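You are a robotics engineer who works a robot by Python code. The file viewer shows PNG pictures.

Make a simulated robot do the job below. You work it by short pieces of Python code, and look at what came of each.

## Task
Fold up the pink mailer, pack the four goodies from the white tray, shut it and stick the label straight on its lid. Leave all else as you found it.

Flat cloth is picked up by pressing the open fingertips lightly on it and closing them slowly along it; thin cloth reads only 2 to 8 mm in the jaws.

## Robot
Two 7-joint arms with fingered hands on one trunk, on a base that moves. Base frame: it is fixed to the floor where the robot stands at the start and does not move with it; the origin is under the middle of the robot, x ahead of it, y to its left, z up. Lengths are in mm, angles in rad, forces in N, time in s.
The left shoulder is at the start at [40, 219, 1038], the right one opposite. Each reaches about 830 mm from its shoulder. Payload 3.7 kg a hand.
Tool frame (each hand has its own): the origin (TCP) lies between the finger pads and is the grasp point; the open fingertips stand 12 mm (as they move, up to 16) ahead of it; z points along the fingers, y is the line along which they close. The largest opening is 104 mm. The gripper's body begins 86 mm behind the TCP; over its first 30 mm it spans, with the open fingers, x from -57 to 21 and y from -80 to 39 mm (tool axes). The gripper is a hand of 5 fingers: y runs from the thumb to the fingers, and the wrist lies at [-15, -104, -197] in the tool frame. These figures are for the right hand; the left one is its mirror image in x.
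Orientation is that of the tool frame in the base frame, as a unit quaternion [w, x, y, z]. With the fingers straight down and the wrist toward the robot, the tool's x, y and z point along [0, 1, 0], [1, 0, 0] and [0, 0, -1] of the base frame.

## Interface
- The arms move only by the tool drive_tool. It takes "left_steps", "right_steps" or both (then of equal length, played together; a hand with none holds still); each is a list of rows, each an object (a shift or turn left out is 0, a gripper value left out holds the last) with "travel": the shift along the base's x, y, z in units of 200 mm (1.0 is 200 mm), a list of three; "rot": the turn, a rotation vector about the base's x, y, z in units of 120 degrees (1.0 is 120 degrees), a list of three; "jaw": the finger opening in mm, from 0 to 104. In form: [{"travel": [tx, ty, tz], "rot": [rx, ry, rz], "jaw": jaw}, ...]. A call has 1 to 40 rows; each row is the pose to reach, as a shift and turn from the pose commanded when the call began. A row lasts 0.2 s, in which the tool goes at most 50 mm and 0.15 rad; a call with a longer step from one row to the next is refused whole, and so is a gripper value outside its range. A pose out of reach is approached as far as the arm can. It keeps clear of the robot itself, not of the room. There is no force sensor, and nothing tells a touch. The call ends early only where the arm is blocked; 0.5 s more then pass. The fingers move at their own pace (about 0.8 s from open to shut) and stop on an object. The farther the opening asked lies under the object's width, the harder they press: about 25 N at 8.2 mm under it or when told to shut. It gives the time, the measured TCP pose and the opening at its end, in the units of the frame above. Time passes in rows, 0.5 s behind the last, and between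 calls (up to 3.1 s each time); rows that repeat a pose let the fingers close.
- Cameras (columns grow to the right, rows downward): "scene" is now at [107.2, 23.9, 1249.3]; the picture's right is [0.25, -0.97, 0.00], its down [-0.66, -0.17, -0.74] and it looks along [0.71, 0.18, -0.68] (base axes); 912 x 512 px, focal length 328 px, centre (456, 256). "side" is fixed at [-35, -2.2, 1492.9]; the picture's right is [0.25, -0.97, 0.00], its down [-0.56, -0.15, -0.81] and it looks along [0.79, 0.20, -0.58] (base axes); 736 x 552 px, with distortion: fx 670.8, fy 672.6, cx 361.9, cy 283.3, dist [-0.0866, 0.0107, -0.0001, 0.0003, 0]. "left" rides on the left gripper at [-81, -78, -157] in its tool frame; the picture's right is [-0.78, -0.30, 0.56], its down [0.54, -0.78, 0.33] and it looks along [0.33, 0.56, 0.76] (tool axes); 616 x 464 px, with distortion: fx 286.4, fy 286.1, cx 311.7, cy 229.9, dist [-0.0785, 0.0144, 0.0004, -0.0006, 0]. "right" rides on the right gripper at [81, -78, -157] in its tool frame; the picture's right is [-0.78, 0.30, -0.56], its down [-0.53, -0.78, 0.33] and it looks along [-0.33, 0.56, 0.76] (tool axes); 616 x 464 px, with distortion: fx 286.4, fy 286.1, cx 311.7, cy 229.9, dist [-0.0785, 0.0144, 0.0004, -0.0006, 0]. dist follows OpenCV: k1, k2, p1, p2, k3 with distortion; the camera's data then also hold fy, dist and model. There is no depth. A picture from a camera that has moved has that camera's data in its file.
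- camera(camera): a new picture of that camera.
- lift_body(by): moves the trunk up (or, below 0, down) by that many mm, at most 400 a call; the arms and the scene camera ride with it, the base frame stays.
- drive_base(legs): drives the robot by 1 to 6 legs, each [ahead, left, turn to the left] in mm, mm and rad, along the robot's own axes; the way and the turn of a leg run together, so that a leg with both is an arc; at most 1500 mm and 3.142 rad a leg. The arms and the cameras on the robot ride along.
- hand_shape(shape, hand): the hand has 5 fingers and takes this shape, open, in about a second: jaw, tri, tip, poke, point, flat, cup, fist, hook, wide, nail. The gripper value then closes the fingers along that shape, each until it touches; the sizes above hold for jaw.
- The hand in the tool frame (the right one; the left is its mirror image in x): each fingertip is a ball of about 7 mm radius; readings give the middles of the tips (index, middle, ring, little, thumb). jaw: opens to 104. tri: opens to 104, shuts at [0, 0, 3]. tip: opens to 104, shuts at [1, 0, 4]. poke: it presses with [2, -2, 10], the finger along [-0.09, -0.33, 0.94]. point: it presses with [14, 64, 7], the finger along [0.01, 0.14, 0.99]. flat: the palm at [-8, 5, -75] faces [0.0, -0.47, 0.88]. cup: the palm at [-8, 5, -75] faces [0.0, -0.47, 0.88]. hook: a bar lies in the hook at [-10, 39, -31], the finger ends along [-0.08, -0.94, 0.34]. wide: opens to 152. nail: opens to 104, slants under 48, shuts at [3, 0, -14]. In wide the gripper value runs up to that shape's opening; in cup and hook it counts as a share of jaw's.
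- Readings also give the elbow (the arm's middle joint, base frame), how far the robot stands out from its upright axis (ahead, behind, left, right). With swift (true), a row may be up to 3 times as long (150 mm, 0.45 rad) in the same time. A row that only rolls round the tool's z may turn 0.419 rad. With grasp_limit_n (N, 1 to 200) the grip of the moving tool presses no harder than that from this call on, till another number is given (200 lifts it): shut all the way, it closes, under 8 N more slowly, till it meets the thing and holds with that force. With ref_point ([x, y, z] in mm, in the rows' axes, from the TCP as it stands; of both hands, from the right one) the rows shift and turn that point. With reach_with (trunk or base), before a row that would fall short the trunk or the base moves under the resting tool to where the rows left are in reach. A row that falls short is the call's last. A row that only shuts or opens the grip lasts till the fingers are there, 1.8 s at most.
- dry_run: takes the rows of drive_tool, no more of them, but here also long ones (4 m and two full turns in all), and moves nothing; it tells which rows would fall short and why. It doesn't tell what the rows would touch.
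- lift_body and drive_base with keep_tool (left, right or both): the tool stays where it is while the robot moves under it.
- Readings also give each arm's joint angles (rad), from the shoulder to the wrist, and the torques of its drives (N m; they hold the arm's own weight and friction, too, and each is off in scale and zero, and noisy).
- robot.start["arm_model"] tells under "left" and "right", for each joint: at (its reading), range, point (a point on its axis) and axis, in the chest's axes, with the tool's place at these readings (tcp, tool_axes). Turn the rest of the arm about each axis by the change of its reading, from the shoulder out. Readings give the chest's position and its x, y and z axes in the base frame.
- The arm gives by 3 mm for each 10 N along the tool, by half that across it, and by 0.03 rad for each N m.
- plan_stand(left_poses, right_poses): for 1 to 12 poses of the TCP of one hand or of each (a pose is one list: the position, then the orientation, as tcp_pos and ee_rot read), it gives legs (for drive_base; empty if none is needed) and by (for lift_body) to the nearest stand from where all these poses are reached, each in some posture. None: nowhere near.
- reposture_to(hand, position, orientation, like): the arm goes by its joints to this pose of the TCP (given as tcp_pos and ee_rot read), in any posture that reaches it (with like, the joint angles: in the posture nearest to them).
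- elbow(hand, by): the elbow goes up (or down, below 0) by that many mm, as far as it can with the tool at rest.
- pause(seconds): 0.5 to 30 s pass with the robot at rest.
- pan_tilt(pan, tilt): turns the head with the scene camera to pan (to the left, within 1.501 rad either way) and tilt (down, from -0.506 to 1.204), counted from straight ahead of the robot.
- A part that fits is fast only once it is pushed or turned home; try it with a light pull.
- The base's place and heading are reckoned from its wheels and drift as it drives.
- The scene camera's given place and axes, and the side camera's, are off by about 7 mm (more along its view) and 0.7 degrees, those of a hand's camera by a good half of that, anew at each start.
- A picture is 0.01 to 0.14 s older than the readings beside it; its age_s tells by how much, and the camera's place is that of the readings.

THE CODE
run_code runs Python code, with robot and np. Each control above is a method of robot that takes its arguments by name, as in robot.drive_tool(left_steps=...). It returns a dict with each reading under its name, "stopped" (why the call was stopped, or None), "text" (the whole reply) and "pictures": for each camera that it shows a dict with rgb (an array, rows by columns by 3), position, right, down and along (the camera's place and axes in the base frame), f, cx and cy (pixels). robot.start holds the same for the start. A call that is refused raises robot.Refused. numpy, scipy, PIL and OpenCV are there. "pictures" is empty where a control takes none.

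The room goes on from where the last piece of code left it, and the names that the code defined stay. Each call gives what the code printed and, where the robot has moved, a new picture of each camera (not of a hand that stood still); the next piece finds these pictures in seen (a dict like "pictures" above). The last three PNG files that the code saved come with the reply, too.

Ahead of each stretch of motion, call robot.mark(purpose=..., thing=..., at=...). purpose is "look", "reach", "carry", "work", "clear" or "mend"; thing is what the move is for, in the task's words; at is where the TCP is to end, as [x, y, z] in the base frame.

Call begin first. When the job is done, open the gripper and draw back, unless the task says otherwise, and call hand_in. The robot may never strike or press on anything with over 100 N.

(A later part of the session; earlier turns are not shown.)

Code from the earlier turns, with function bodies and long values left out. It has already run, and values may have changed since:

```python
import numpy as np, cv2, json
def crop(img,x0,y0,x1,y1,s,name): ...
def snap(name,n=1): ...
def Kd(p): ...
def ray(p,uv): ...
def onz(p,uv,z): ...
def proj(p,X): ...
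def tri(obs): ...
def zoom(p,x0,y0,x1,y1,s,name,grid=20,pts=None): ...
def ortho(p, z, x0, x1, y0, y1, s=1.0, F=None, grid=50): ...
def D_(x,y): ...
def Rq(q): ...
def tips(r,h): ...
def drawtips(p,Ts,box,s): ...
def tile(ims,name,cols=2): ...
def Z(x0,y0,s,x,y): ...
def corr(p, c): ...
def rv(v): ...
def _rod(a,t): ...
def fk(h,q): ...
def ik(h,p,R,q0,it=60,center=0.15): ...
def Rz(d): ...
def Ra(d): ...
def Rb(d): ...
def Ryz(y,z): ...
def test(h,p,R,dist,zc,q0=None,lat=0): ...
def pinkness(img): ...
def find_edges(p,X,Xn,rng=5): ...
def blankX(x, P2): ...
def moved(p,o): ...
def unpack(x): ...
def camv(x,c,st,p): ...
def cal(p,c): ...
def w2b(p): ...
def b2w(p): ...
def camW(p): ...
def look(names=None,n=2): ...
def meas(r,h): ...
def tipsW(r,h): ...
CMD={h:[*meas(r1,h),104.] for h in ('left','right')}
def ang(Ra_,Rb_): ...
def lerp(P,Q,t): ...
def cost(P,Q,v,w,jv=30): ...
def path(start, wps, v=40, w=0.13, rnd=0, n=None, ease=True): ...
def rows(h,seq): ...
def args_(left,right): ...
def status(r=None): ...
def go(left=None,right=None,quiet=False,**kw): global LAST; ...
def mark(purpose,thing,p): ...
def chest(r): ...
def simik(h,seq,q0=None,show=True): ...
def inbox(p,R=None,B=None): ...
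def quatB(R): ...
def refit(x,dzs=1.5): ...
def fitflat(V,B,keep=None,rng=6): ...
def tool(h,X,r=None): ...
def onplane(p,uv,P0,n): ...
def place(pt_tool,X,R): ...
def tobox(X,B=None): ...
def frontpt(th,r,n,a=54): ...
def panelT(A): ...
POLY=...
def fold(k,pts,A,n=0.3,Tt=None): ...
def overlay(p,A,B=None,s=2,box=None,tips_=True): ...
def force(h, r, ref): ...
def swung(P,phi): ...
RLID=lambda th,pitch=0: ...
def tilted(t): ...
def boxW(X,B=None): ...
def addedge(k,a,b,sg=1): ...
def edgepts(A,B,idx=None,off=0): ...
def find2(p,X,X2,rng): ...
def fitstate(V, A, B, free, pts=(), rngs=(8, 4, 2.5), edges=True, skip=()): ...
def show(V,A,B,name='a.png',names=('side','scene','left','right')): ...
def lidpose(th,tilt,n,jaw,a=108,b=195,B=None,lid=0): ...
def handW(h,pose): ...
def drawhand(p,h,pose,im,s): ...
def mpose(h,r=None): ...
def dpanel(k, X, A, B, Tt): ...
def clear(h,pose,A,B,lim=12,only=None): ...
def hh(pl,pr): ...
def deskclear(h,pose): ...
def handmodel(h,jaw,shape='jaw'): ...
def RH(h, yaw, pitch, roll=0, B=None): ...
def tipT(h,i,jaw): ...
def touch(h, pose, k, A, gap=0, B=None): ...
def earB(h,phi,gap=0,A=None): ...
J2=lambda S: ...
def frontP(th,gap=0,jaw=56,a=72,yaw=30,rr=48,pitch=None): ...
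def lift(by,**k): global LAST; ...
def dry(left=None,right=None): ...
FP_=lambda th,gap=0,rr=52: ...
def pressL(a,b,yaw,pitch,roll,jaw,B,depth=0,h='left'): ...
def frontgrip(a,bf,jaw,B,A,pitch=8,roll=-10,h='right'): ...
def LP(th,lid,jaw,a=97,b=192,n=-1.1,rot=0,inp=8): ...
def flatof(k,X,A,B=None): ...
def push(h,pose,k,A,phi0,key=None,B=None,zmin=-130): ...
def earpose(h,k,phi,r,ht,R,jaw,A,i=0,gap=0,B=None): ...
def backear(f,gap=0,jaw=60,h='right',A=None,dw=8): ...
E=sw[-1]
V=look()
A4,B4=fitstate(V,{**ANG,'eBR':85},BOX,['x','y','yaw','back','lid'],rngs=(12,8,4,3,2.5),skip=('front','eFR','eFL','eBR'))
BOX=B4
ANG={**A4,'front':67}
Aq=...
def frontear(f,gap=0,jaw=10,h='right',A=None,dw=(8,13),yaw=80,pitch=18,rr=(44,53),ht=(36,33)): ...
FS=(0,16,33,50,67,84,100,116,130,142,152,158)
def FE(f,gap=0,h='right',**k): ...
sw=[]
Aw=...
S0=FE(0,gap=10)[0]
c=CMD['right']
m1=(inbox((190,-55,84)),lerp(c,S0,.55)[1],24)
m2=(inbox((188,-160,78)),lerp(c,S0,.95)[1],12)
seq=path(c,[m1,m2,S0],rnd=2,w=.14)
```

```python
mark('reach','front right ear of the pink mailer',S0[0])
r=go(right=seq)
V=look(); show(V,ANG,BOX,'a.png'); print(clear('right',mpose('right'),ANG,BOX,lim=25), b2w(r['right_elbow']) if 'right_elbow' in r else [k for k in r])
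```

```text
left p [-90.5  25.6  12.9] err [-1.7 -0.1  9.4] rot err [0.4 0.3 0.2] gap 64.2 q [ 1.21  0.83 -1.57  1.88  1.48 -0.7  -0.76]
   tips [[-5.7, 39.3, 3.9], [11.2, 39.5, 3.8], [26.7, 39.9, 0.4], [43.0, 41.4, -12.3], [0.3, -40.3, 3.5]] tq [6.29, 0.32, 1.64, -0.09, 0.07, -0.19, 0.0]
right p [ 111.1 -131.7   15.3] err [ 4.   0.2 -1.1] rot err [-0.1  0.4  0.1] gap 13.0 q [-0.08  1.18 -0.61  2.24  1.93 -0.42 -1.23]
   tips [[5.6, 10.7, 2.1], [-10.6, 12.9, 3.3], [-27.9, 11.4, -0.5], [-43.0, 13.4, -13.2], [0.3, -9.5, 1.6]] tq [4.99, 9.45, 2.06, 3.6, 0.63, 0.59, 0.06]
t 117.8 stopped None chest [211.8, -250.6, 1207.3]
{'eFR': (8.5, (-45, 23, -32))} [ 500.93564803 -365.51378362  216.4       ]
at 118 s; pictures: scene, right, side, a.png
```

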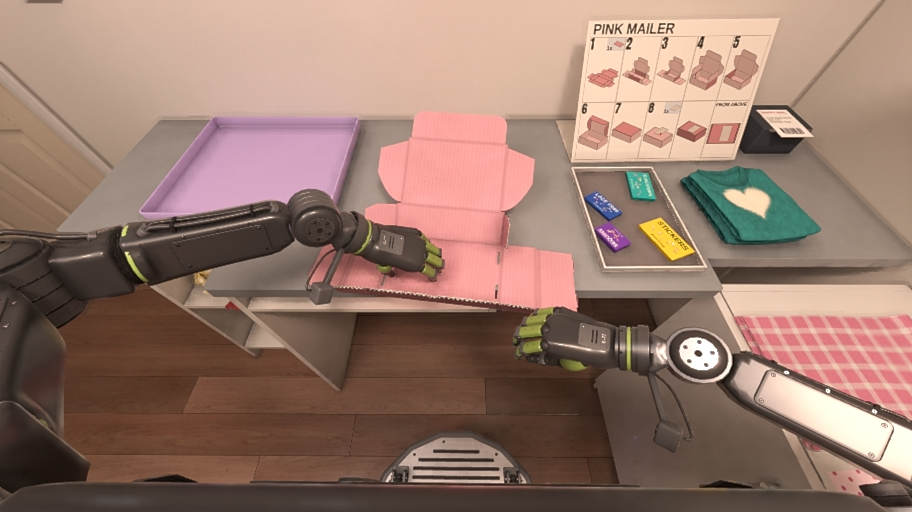

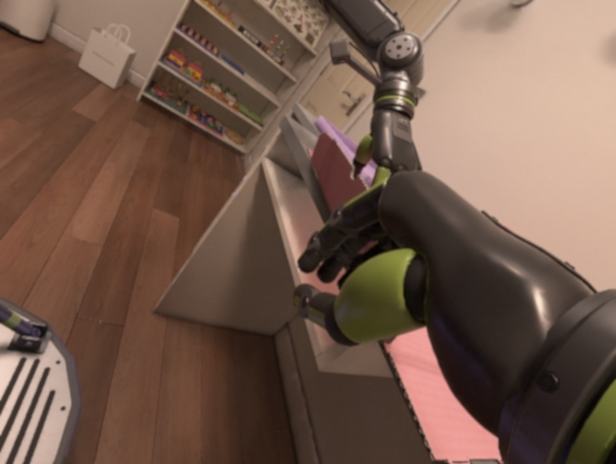

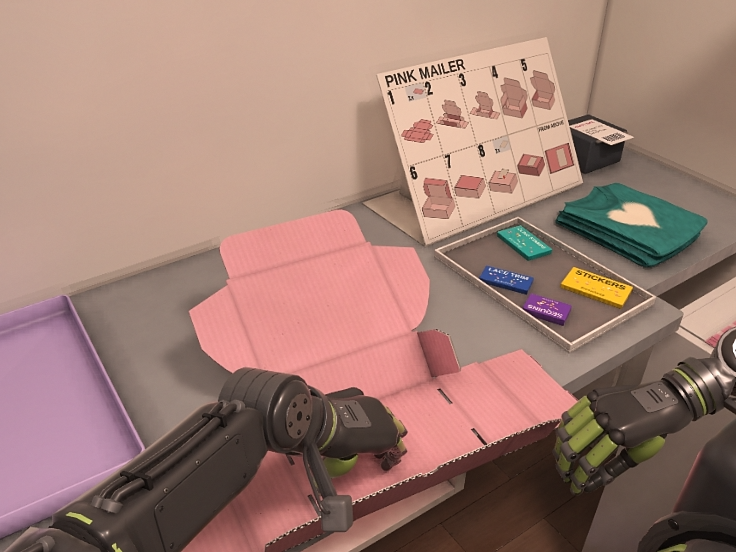

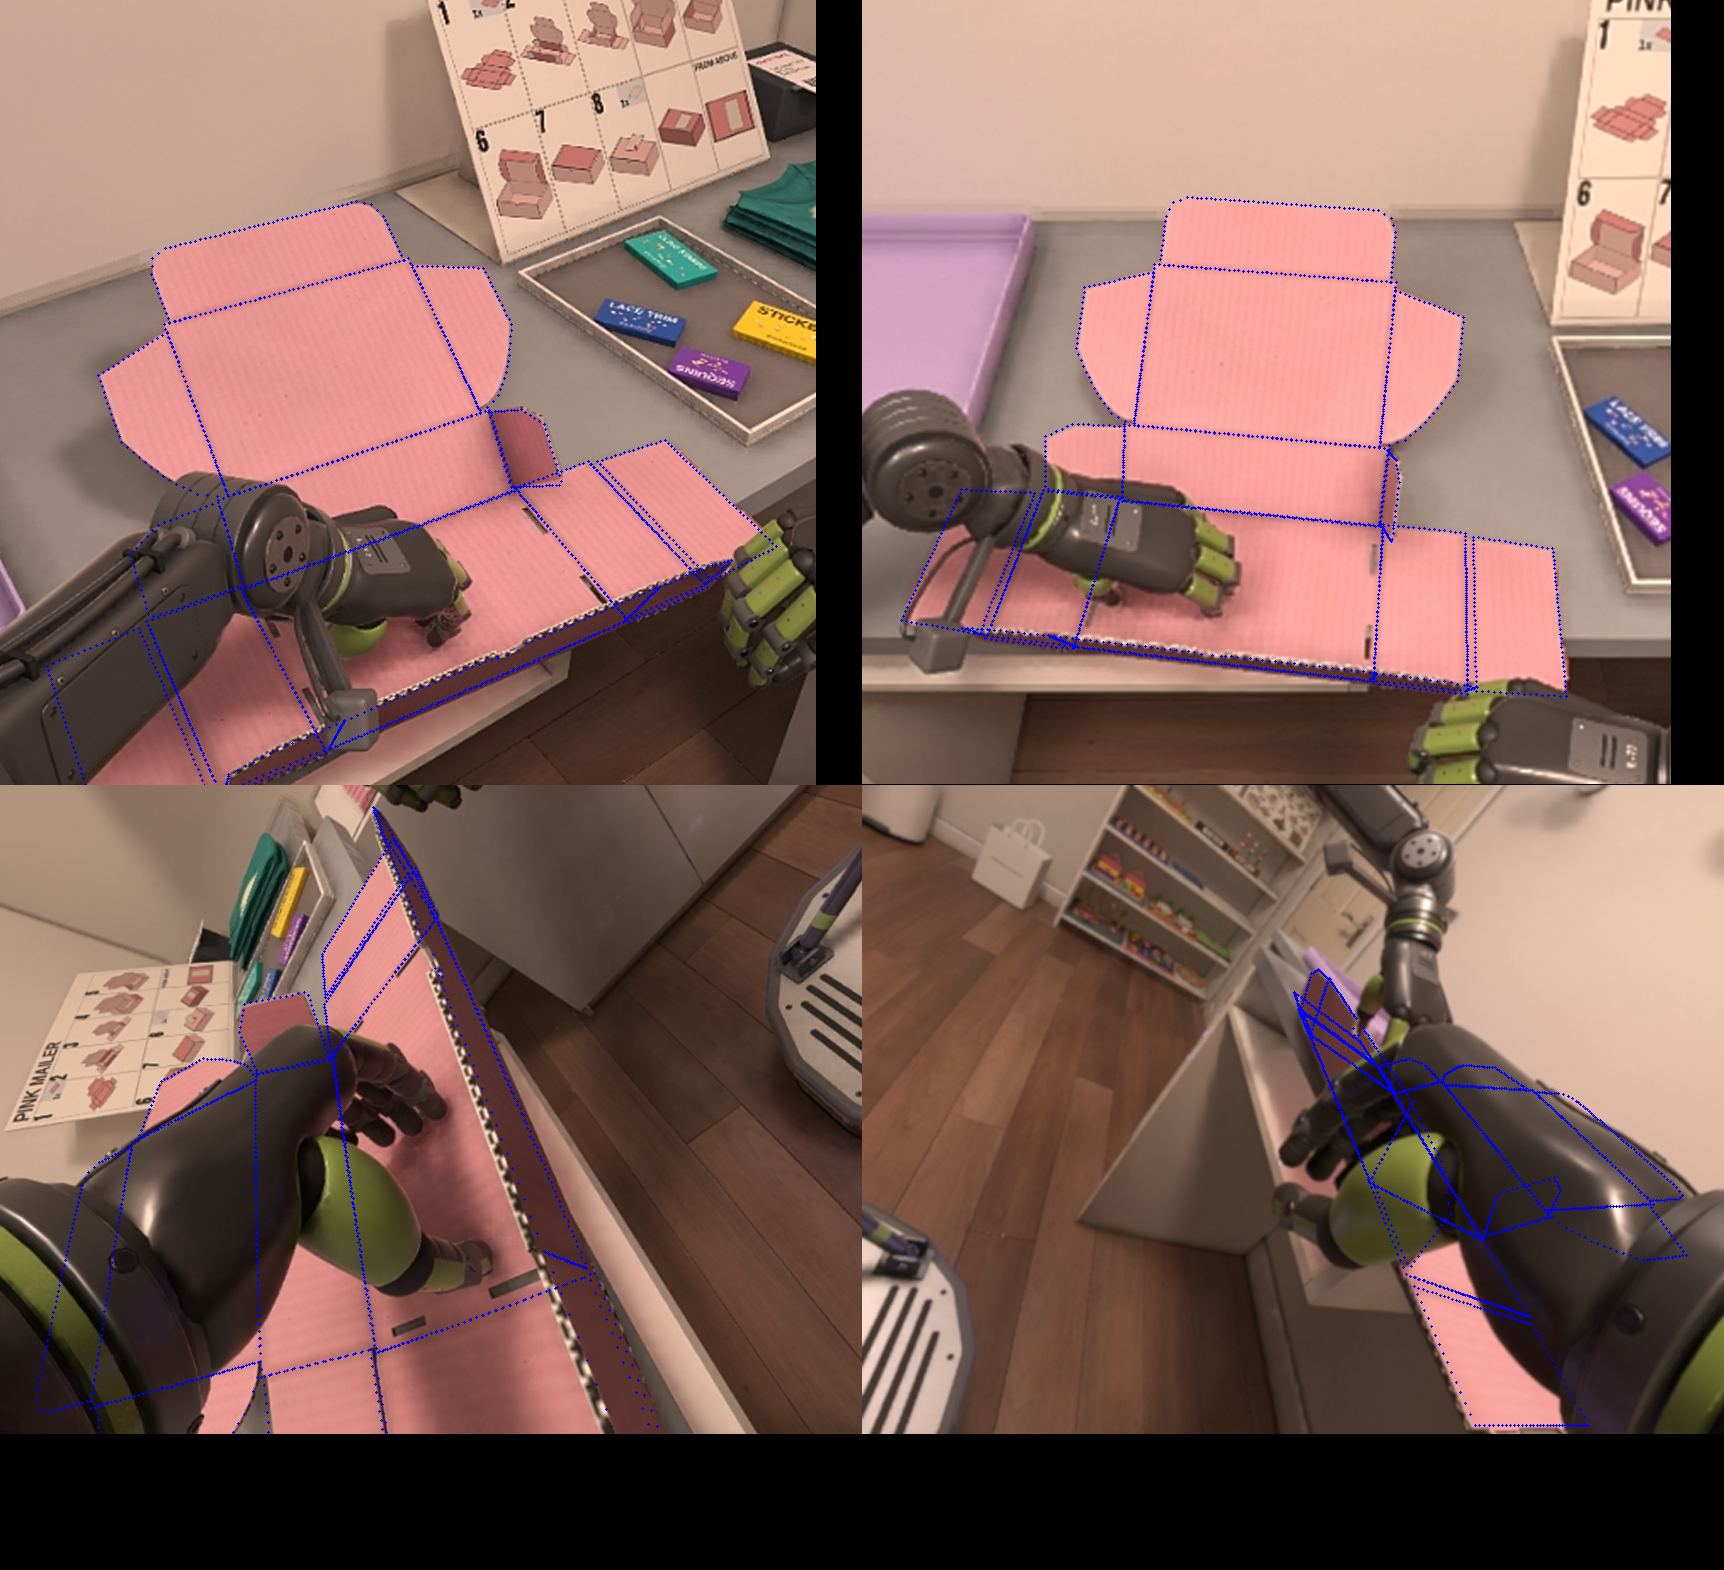

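```python
sw2=[(p-np.array([np.interp(i,[0,6,11],[5,3,0]),0,0]),R,j) for i,(p,R,j) in enumerate(sw)]
mark('work','front right ear of the pink mailer',sw2[-1][0])
r=go(right=sw2)
V=look(); Aw=FE(158)[1]; show(V,Aw,BOX,'a.png'); print(Aw)
```

```text
left p [-90.7  25.8  12.8] err [-1.9  0.1  9.3] rot err [0.4 0.3 0.2] gap 63.6 q [ 1.21  0.83 -1.57  1.88  1.48 -0.71 -0.76]
   tips [[-5.7, 39.3, 3.9], [11.2, 39.5, 3.8], [26.7, 39.9, 0.4], [43.0, 41.4, -12.3], [0.3, -40.3, 3.5]] tq [6.37, 1.29, 1.55, -0.72, -0.05, -0.09, -0.01]
right p [ 41.3 -27.5  45. ] err [2.3 0.7 3. ] rot err [ 0.   0.1 -0.2] gap 10.3 q [ 0.57  0.83 -0.89  2.08  1.32 -0.78 -0.42]
   tips [[6.0, 13.3, 4.0], [-11.5, 13.2, 4.7], [-27.1, 12.8, 0.0], [-41.7, 13.9, -12.3], [0.1, -13.2, 3.5]] tq [11.48, 3.97, 2.58, 3.26, 0.57, 0.97, 0.08]
t 120.7 stopped None chest [212.5, -249.5, 1206.9]
{'back': 50.40346460420457, 'lid': -20.33100306693685, 'front': np.float64(54.94660989063176), 'eBR': 83.56617153847593, 'eFR': 158}
at 121 s; pictures: scene, right, side, a.png
```

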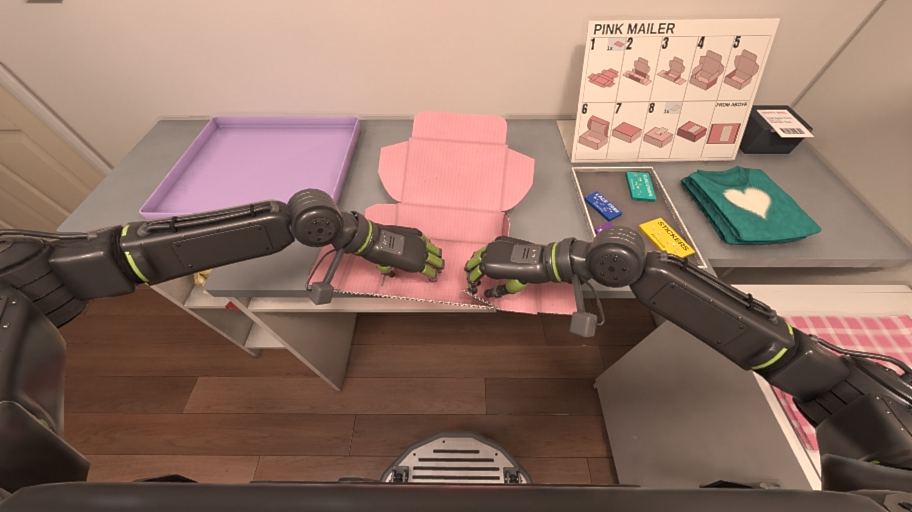

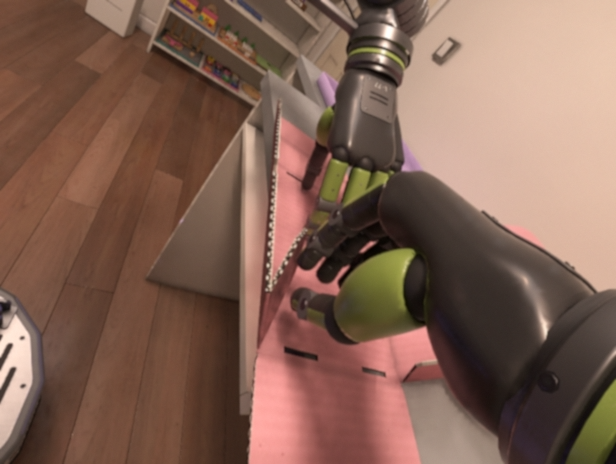

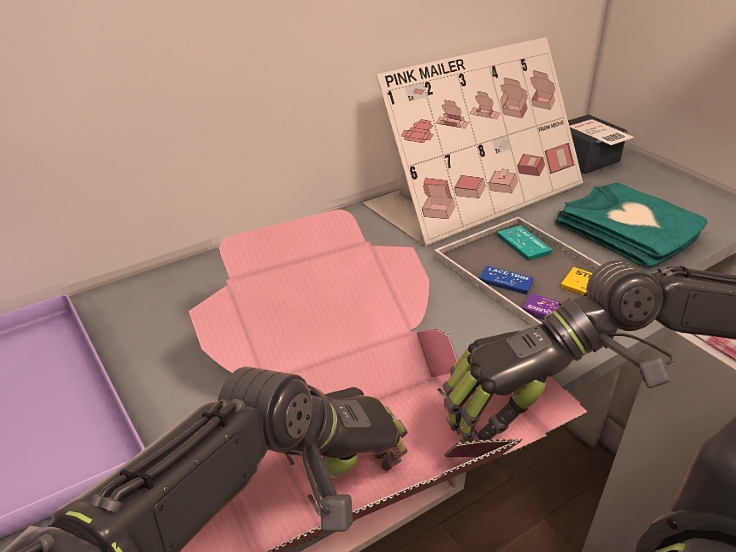

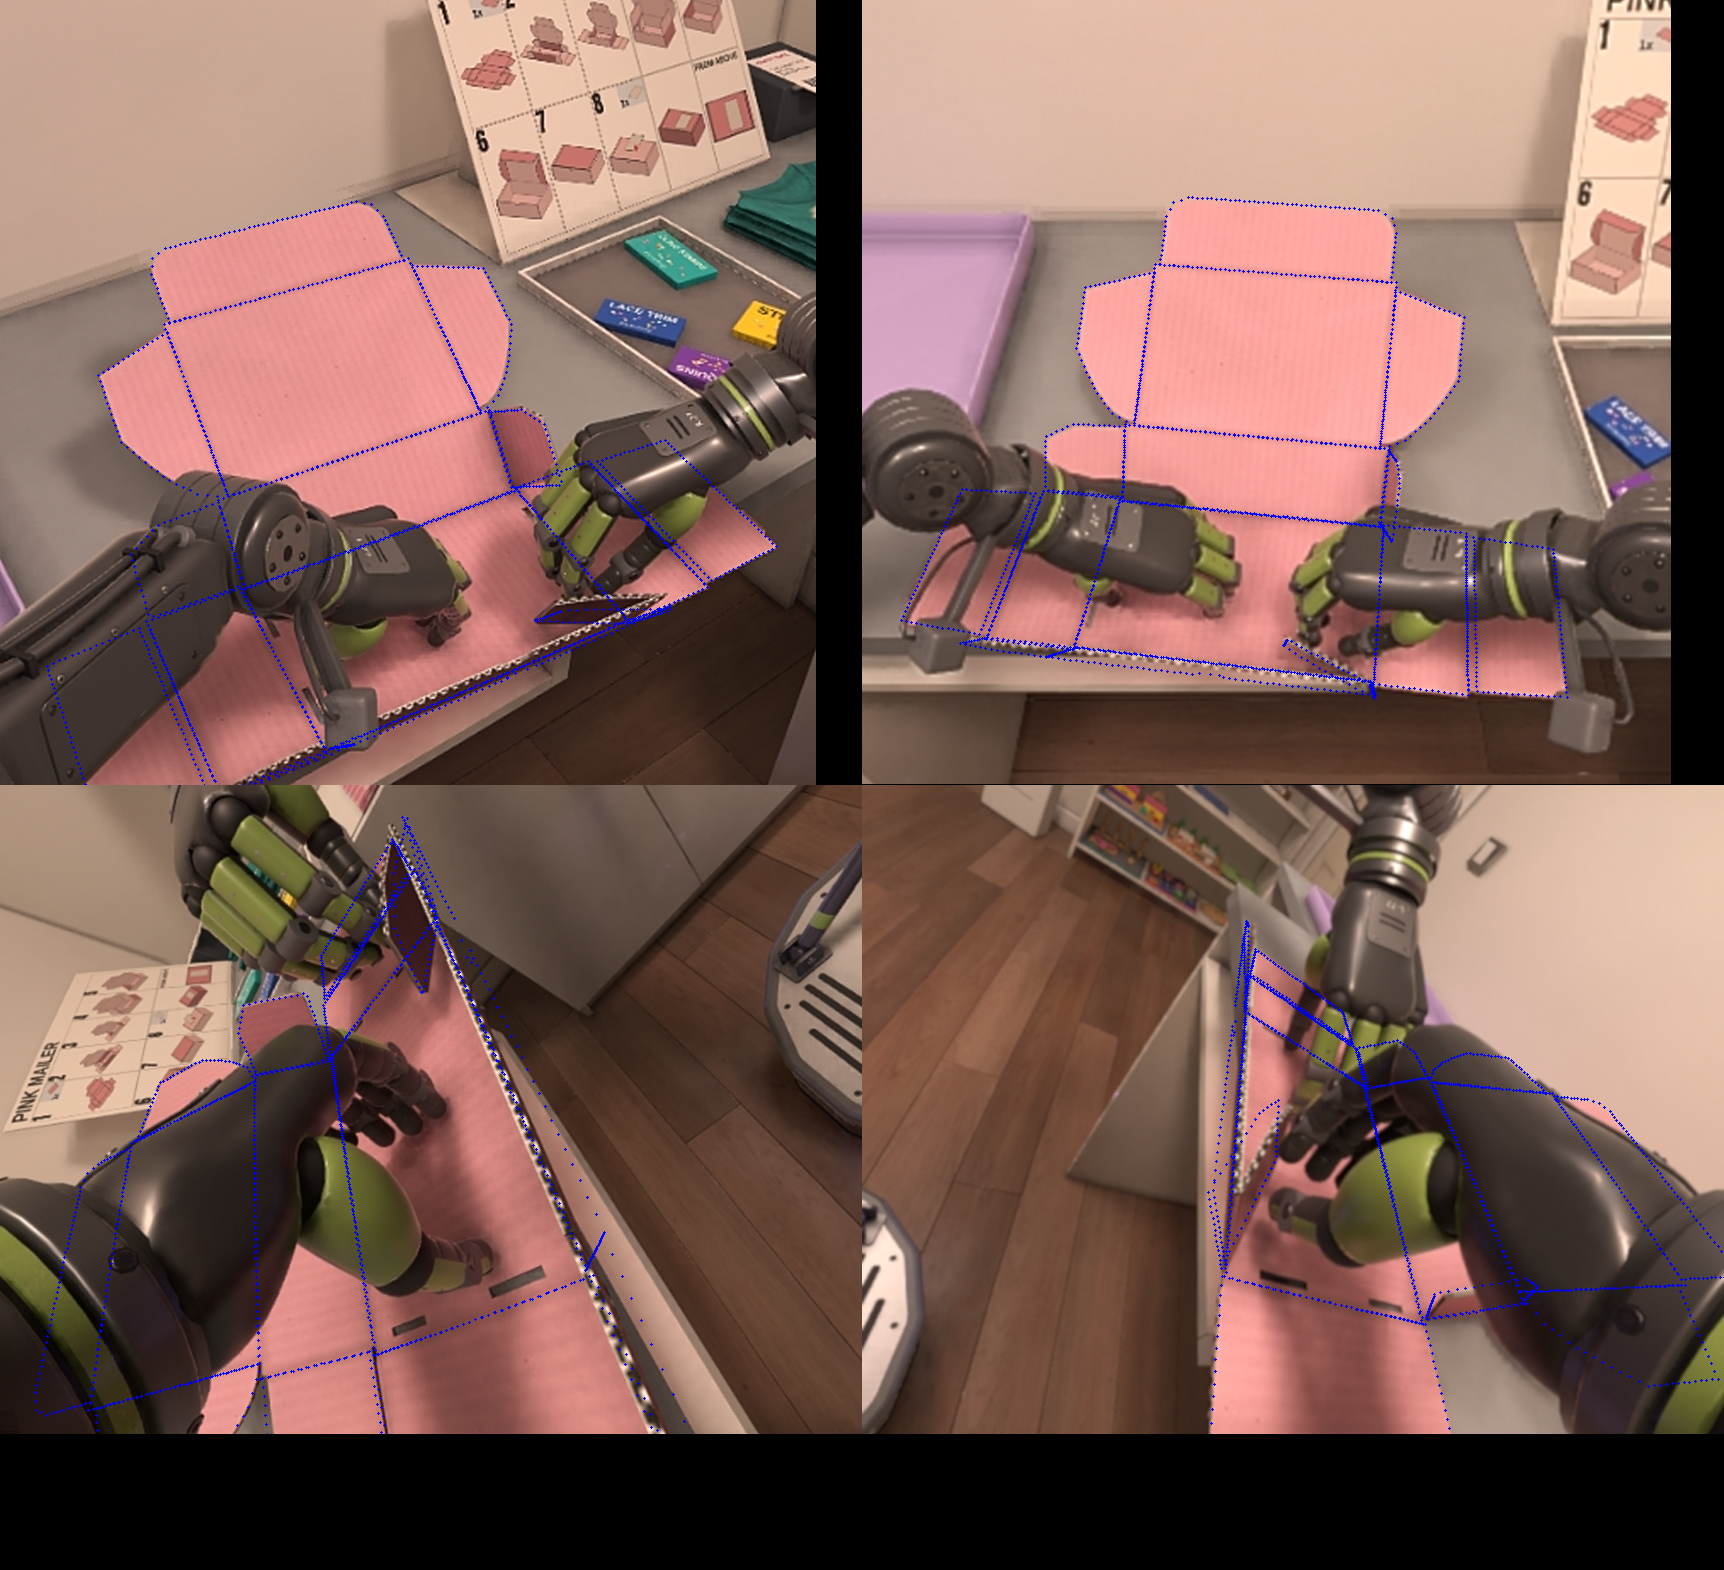

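```python
ANG.update(front=62,eFR=82)
PR,dz=pressL(72,-8,88,1,0,26,BOX,h='right'); print(dz,clear('right',PR,ANG,BOX,lim=20),hh(mpose('left'),PR))
c=CMD['right']
w1=(inbox((82,-34,44)),RH('right',83,12,0),14); w2=(inbox((74,-8,34)),RH('right',87,3,0),24)
seq=path(c,[w1,w2,(PR[0]+[-2,0,2],PR[1],26)],rnd=1,v=22,w=.13)+[(PR[0]+[-2,0,-5],PR[1],26),(PR[0]+[-2,0,-10],PR[1],26)]
for s in seq: print(tobox(s[0]).round(0),clear('right',s,ANG,BOX,lim=12),round(hh(mpose('left'),s)))
mark('reach','floor of the pink mailer, to hold it',PR[0])
r=go(right=seq)
V=look(); show(V,ANG,BOX,'a.png')
```

```text
[ 0.   0.   4.  16.   0.3] {'base': (0.1, (6, 19, 4)), 'eFR': (3.3, (0, -39, -31)), 'outR': (15.6, (0, -26, -7))} 14.783890068081835
[ 81. -57.  43.] {'eFR': (-9.6, (0, -31, -21))} 38
[ 81. -37.  43.] {'eFR': (-10.2, (0, -34, -26))} 32
[ 77. -18.  38.] {'eFR': (-1.1, (0, -36, -26))} 26
[72. -8. 23.] {'base': (11.7, (0, -19, 3)), 'eFR': (6.2, (0, -37, -26))} 15
[70. -8. 13.] {'base': (2.1, (6, 19, 4)), 'eFR': (5.3, (0, -39, -31))} 12
[70. -8.  6.] {'base': (-4.9, (6, 19, 4)), 'eFR': (3.1, (-1, -40, -36))} 14
[70. -8.  1.] {'base': (-7.3, (0, -19, 3)), 'eFR': (1.6, (-1, -42, -41)), 'outR': (10.3, (0, -30, -12))} 14
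left p [-89.7  23.7  12.8] err [-0.9 -2.   9.3] rot err [0.4 0.1 0. ] gap 64.9 q [ 1.2   0.83 -1.57  1.88  1.48 -0.7  -0.77]
   tips [[-5.7, 39.3, 3.9], [11.2, 39.5, 3.8], [26.7, 39.9, 0.4], [43.0, 41.4, -12.3], [0.3, -40.3, 3.5]] tq [6.32, 1.65, 1.38, -0.53, -0.06, -0.52, 0.01]
right p [36.8 32.6 13.7] err [ 0.9  1.2 12.4] rot err [ 0.1 -0.2  0.1] gap 26.9 q [ 0.86  0.57 -1.04  1.71  1.31 -1.14 -0.52]
   tips [[5.9, 20.1, 4.4], [-11.4, 20.1, 3.9], [-26.7, 20.8, 0.2], [-42.1, 21.6, -11.9], [0.4, -22.0, 2.4]] tq [8.33, 1.06, -0.58, 0.49, -0.76, 0.37, -0.15]
t 122.6 stopped None chest [211.0, -249.1, 1206.8]
at 123 s; pictures: scene, right, side, a.png
```

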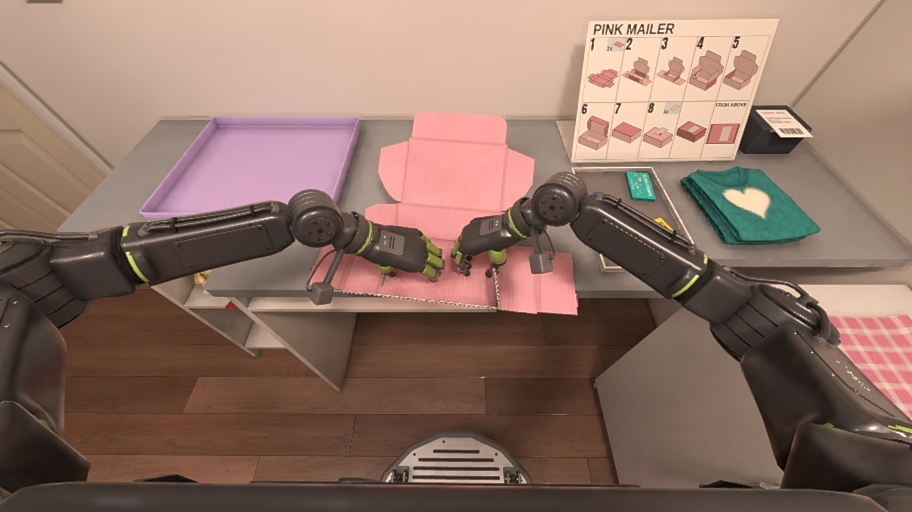

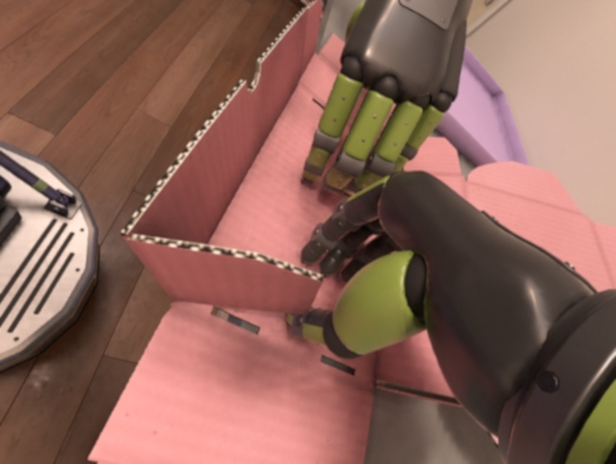

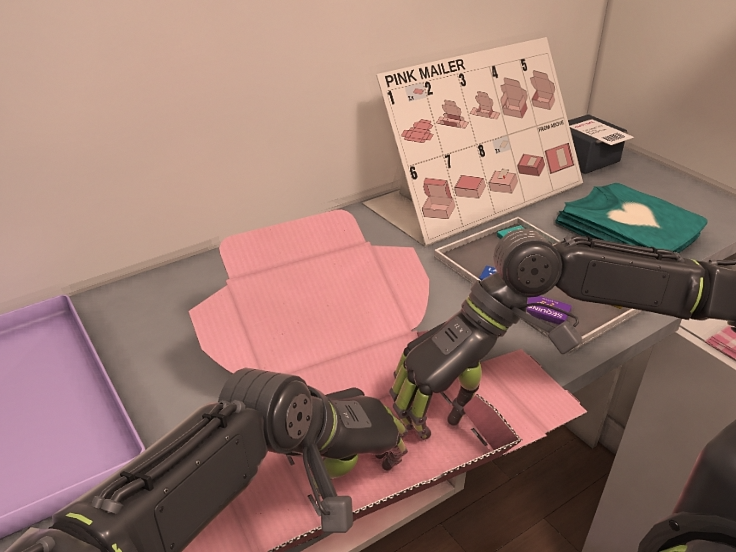

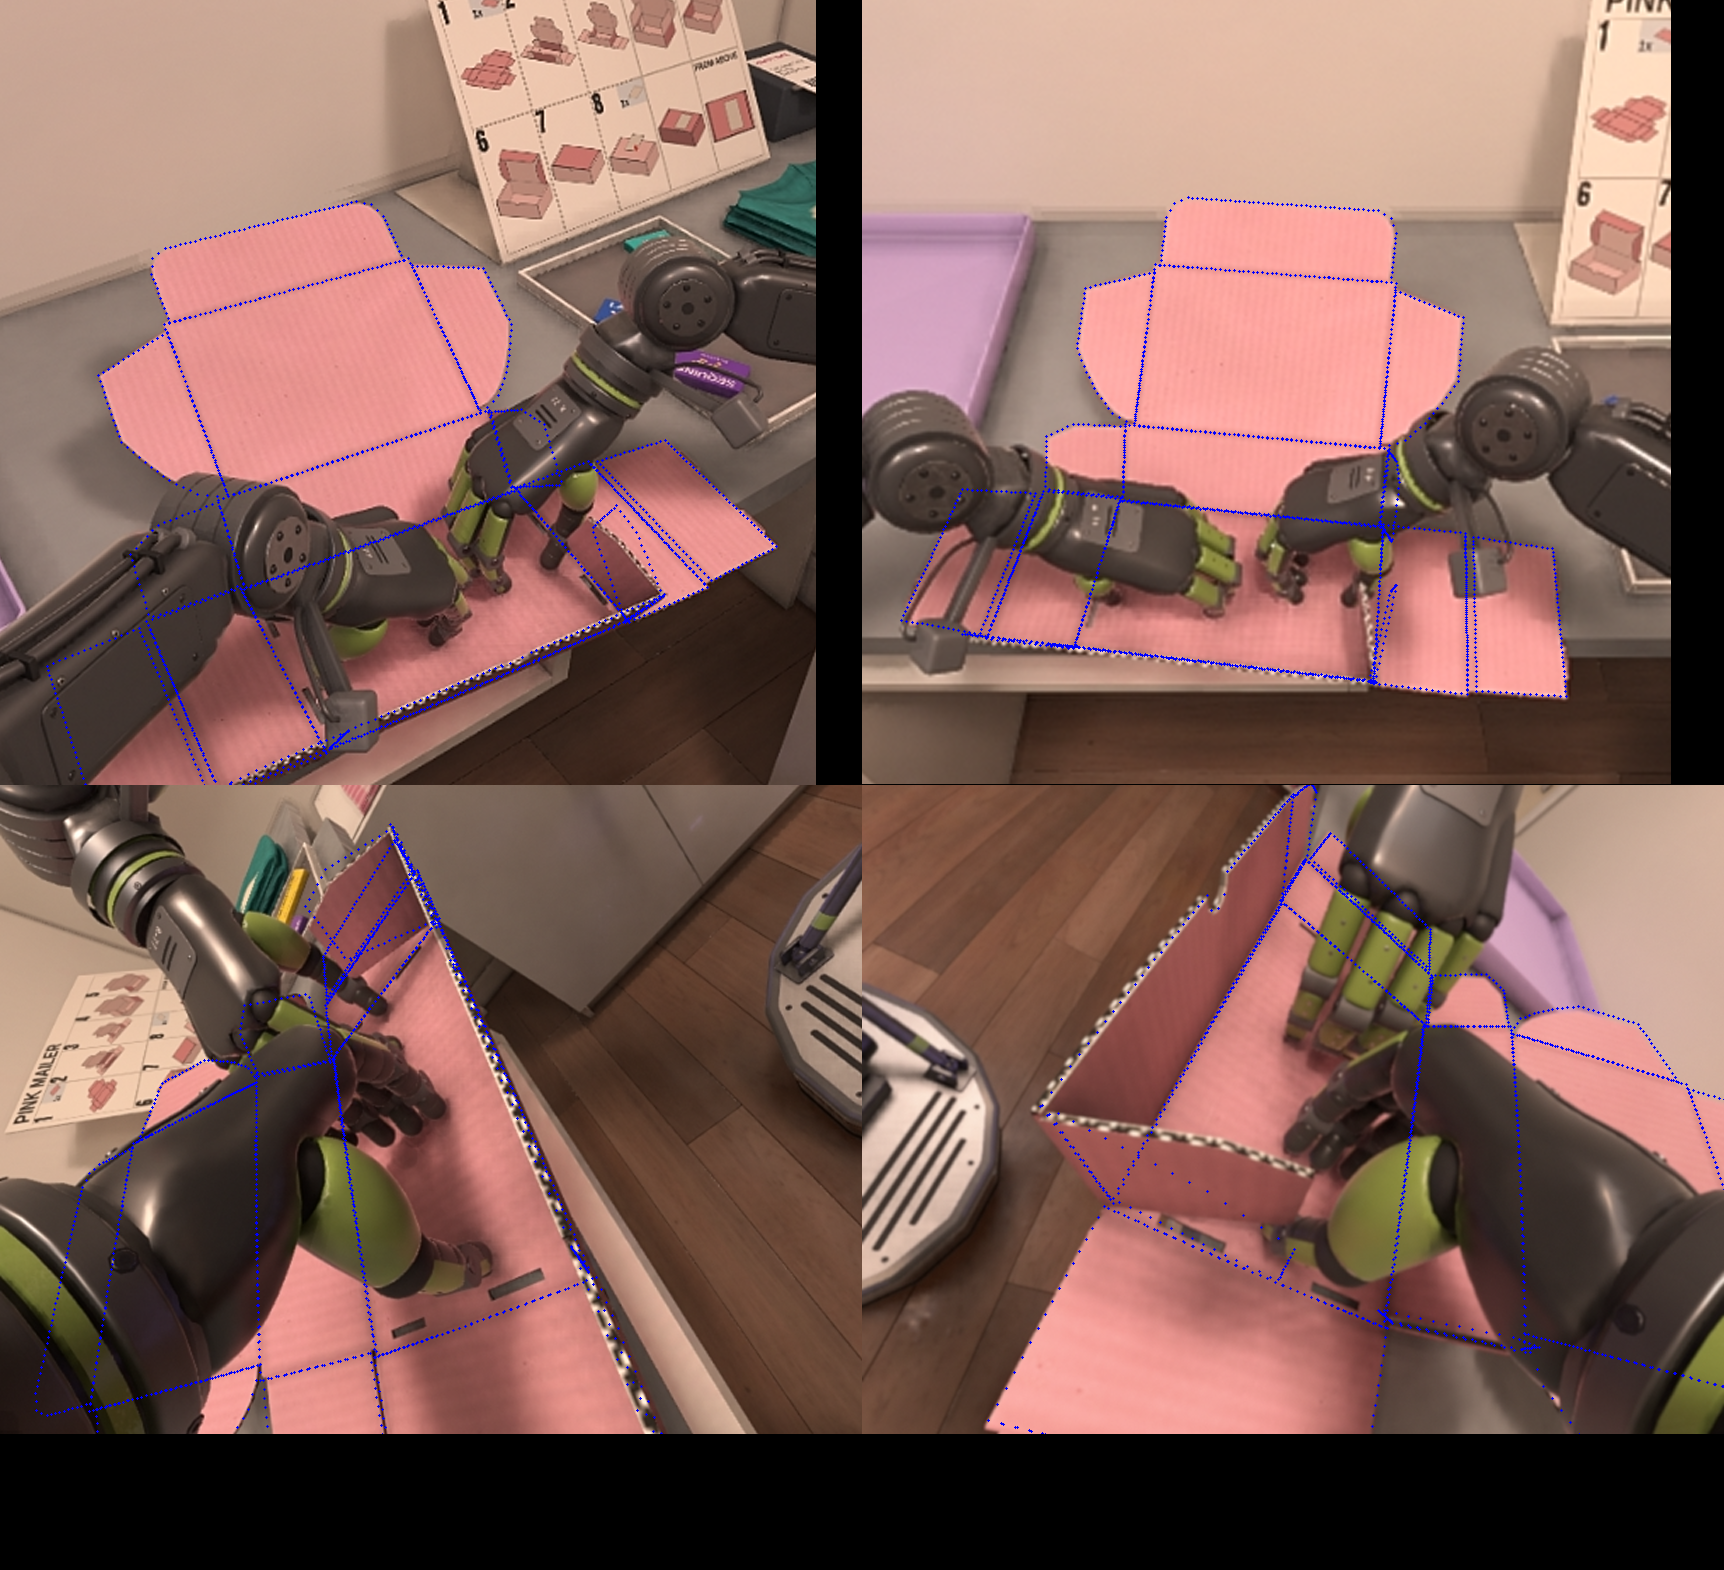

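```python
Aq,_=fitstate(V,{**ANG,'eFR':100},BOX,['eFR','front'],pts=[('right','eFR',(182,-124),(322,277)),('right','eFR',(112.5,-140.5),(127,235)),('side','eFR',(182,-124),(478,395)),('side','eFR',(112.5,-140.5),(521,441))],edges=False)
ANG.update(eFR=Aq['eFR'],front=Aq['front']); print(clear('right',mpose('right'),ANG,BOX,lim=20))
def tubclear(h,pose):
    C,Rr,Ct=handW(h,pose); d=np.sqrt(np.maximum(0,C[:,0]+266)**2+np.maximum(0,163-C[:,1])**2+np.maximum(0,C[:,2]-56)**2)-Rr; return round(float(d.min()))
Aw={**ANG,'back':54}
S0=backear(0,gap=10,jaw=64,h='left',A=ANG)
c=CMD['left']
m0=(c[0]+[0,0,30],c[1],64); m1=(inbox((-105,10,85)),lerp(c,S0,.4)[1],64); m2=(inbox((-180,82,88)),lerp(c,S0,.9)[1],66)
seq=path(c,[m0,m1,m2,S0],rnd=2,w=.14)
for s in seq: print(tobox(s[0]).round(0),clear('left',s,ANG,BOX,lim=12),round(hh(s,mpose('right'))),tubclear('left',s))
FS=(6,20,36,52,68,84,100,116,130,142,152,159)
sw=[backear(f,h='left',A=Aw,dw=7) for f in FS]
for f,P in zip(FS,sw):
    A={**ANG,'back':54+7*np.cos(np.radians(f))*min(1,f/30)}; res=push('left',P,'eBL',A,max(0,f-5)); print(f,tobox(P[0]).round(0),res,clear('left',P,{**A,'eBL':res[0]},BOX,lim=12,only=[k for k in POLY if k!='eBL']),round(hh(P,mpose('right'))),tubclear('left',P))
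o=simik('left',seq+sw); dry(left=seq+sw)
```

```text
fit {'eFR': 100.8, 'front': 62.3} {} pts [-0.   0.1  0.7 -4.7 -1.2 -1.4 -0.8 -0.8]
{'base': (2.5, (6, 21, 4)), 'eFR': (0.8, (0, -36, -21)), 'outR': (16.8, (0, -24, -2))}
[-54. -29.  23.] {'base': (10.7, (-6, 39, 4))} 13 179
[-66. -20.  45.] {} 24 168
[-79. -10.  59.] {} 43 158
[-92.   0.  70.] {} 60 148
[-105.   12.   78.] {} 80 137
[-119.   24.   83.] {} 102 124
[-133.   37.   86.] {} 125 110
[-148.   51.   87.] {} 148 91
[-162.   65.   85.] {} 170 71
[-174.   77.   77.] {} 190 50
[-178.   80.   46.] {'eBL': (-2.8, (-6, 41, -1))} 187 29
[-178.   79.   27.] {'eBL': (3.1, (-7, 47, -22))} 174 21
6 [-178.   66.   38.] (np.float64(10.0), 0.2, (-7, 46, -22), array([-161.,  143.,   -8.])) {} 182 22
20 [-176.   53.   44.] (np.float64(24.0), 0.6, (-7, 46, -22), array([-162.,  141.,   -9.])) {} 186 22
36 [-171.   40.   48.] (np.float64(39.0), 0.1, (-7, 46, -22), array([-164.,  140.,   -9.])) {} 177 27
52 [-163.   30.   51.] (np.float64(55.0), 0.2, (-7, 46, -22), array([-166.,  138.,  -10.])) {} 166 37
68 [-152.   23.   53.] (np.float64(71.0), 0.6, (-7, 46, -22), array([-167.,  135.,  -11.])) {} 154 51
84 [-139.   19.   54.] (np.float64(85.0), 0.0, (-7, 46, -17), array([-166.,  129.,  -10.])) {} 141 65
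100 [-124.   18.   55.] (np.float64(100.0), 0.3, (-6, 37, 4), array([-161.,  106.,   -9.])) {} 128 78
116 [-109.   20.   54.] (np.float64(116.0), 0.3, (-6, 37, 4), array([-163.,  106.,   -9.])) {} 115 92
130 [-95.  25.  51.] (np.float64(130.0), 0.3, (-6, 37, 4), array([-164.,  107.,   -9.])) {} 105 104
142 [-85.  30.  47.] (np.float64(142.0), 0.3, (-6, 37, 4), array([-165.,  107.,   -9.])) {} 93 113
152 [-77.  35.  42.] (np.float64(152.0), 0.3, (-6, 37, 4), array([-165.,  107.,   -9.])) {} 84 120
159 [-72.  40.  38.] (np.float64(159.0), 0.3, (-6, 37, 4), array([-166.,  107.,   -9.])) {} 76 124
left max err 0.0 0.000 min margin 0.47 at row 20 [ 0.95  0.8  -1.24  2.04  0.48 -1.14  1.11] end [ 0.92  0.66 -1.28  2.    0.26 -1.29  1.19]
24 rows: every row is in reach
at 123 s; pictures: scene, side
```

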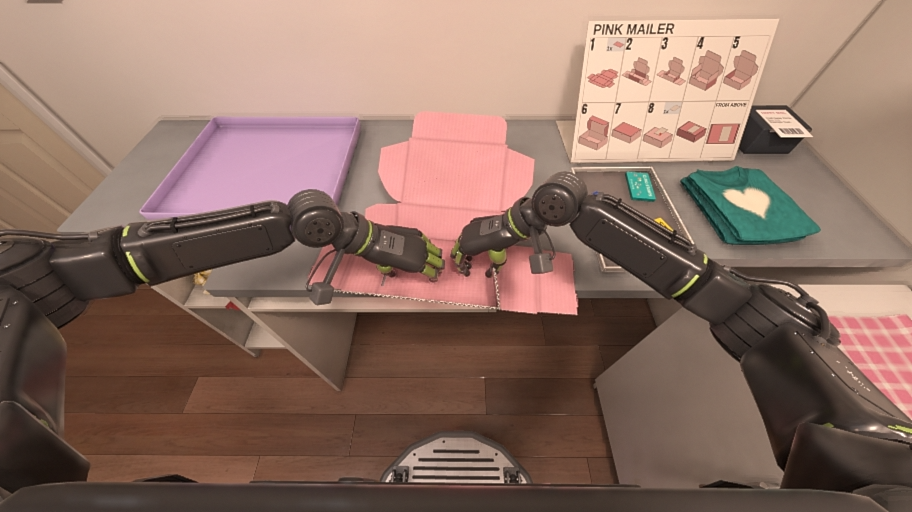

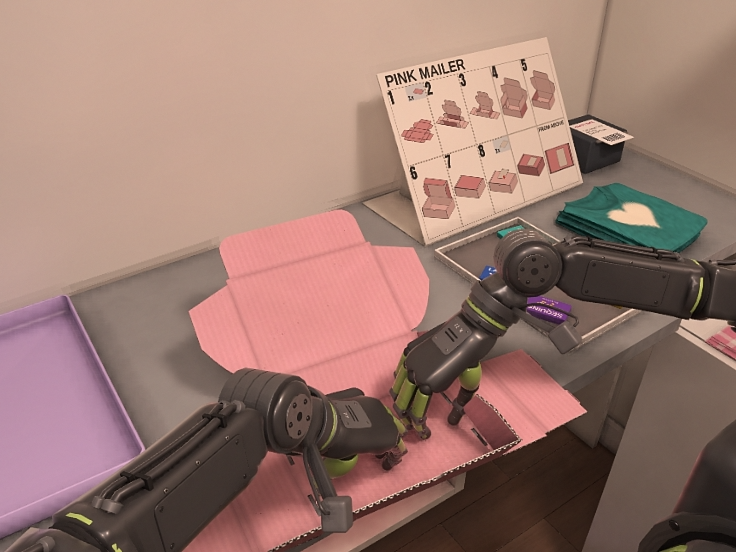

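```python
S0=earpose('left','eBL',0,52,46,RH('left',12,-14,-6),64,ANG,gap=9)
m2=(inbox((-182,104,84)),lerp(c,S0,.9)[1],66); m1=(inbox((-105,14,85)),lerp(c,S0,.4)[1],64); m3=(S0[0]+inbox((-2,14,14))-inbox((0,0,0)),S0[1],64)
m0=(c[0]+[-3,0,30],c[1],64)
seq=path(c,[m0,m1,m2,m3,S0],rnd=2,w=.14)
ok=True
for i,s in enumerate(seq):
    cl=clear('left',s,ANG,BOX,lim=12); print(tobox(s[0]).round(0),cl,round(hh(s,mpose('right'))),tubclear('left',s),deskclear('left',s)[0]); ok&=min([v[0] for v in cl.values()]+[10])>3.5 and tubclear('left',s)>12
o=simik('left',seq)
if ok:
    mark('reach','back left ear of the pink mailer',S0[0])
    r=go(left=seq)
    V=look(); A4,B4=fitstate(V,ANG,BOX,['x','y','yaw','back','lid'],rngs=(8,4,3,2.5),skip=('front','eFR','eFL','eBR')); show(V,A4,B4,'a.png')
    print(clear('left',mpose('left'),A4,B4,lim=25))
```

```text
[-56. -29.  23.] {'base': (11.2, (-6, 39, 4))} 15 178 13.5
[-68. -19.  45.] {} 26 166 36.0
[-81.  -8.  59.] {} 44 155 49.9
[-93.   4.  70.] {} 61 145 60.4
[-107.   18.   78.] {} 82 132 67.3
[-121.   33.   82.] {} 106 118 71.1
[-135.   49.   85.] {} 130 103 72.4
[-151.   67.   84.] {} 156 86 70.4
[-165.   84.   82.] {'dustL': (10.0, (11, 52, -9))} 181 67 66.7
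[-178.   98.   77.] {'dustL': (5.6, (-7, 47, -12))} 203 46 59.3
[-181.   95.   52.] {'eBL': (10.2, (-6, 39, 4)), 'dustL': (2.4, (-8, 48, -38))} 195 28 32.1
[-179.   83.   36.] {'eBL': (7.9, (-7, 47, -17)), 'dustL': (9.1, (-8, 48, -38))} 182 23 16.7
left max err 0.0 0.000 min margin 0.62 at row 1 [ 1.22  0.86 -1.48  1.89  1.49 -0.8  -0.62] end [ 1.24  0.71 -1.35  1.39  1.28 -1.12  0.39]
at 123 s; pictures: none, as the robot has not moved
```

```python
m2=(inbox((-188,100,82)),lerp(c,S0,.9)[1],66); m3=(S0[0]+inbox((-6,11,14))-inbox((0,0,0)),S0[1],64)
seq=path(c,[m0,m1,m2,m3,S0],rnd=2,w=.14)
ok=True
for i,s in enumerate(seq):
    cl=clear('left',s,ANG,BOX,lim=12); print(tobox(s[0]).round(0),cl,tubclear('left',s),deskclear('left',s)[0]); ok&=min([v[0] for v in cl.values()]+[10])>4 and tubclear('left',s)>12
if ok:
    mark('reach','back left ear of the pink mailer',S0[0])
    r=go(left=seq)
    V=look(); A4,B4=fitstate(V,ANG,BOX,['x','y','yaw','back','lid'],rngs=(8,4,3,2.5),skip=('front','eFR','eFL','eBR')); show(V,A4,B4,'a.png')
    print(clear('left',mpose('left'),A4,B4,lim=25))
```

```text
[-56. -29.  23.] {'base': (11.2, (-6, 39, 4))} 178 13.5
[-68. -19.  45.] {} 166 36.0
[-81.  -8.  59.] {} 156 49.8
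[-93.   4.  70.] {} 145 60.2
[-107.   17.   77.] {} 132 67.0
[-122.   32.   82.] {} 118 70.6
[-137.   48.   84.] {} 102 71.6
[-154.   65.   83.] {} 84 69.3
[-169.   80.   81.] {} 62 65.4
[-183.   94.   76.] {'dustL': (9.7, (-7, 47, -12))} 41 58.2
[-185.   93.   52.] {'eBL': (8.4, (-6, 39, 4)), 'dustL': (6.7, (-8, 48, -38))} 24 32.8
[-179.   83.   36.] {'eBL': (7.9, (-7, 47, -17)), 'dustL': (9.1, (-8, 48, -38))} 23 16.7
left p [-201.7  151.7   36.7] err [-1.5 -0.7  0.4] rot err [-0.1  0.2  0. ] gap 64.6 q [ 1.38  0.72 -1.57  1.4   1.38 -1.02  0.43]
   tips [[-5.7, 39.3, 3.9], [11.2, 39.5, 3.8], [26.7, 39.9, 0.4], [43.0, 41.4, -12.3], [0.3, -40.3, 3.5]] tq [14.93, 0.48, 6.09, -0.31, -0.09, 0.53, -0.01]
right p [36.5 31.9 12.1] err [ 0.6  0.5 10.8] rot err [-0.1 -0.4 -0. ] gap 25.4 q [ 0.87  0.57 -1.04  1.72  1.31 -1.15 -0.51]
   tips [[5.9, 20.1, 4.4], [-11.4, 20.1, 3.9], [-26.7, 20.8, 0.2], [-42.1, 21.6, -11.9], [0.3, -21.2, 3.2]] tq [8.42, 1.11, -0.12, 0.1, -1.39, 0.95, -0.32]
t 126.1 stopped None chest [211.6, -248.9, 1206.8]
fit {'x': -32.1, 'y': 48.8, 'yaw': -7.0, 'back': 49.4, 'lid': -19.4} {'inR': 39, 'dustR': 51, 'tuck': 92, 'inL': 93, 'eBL': 65, 'dustL': 83} pts 
{'eBL': (6.1, (-7, 47, -17)), 'dustL': (11.0, (-8, 48, -38))}
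at 126 s; pictures: scene, left, side, a.png
```

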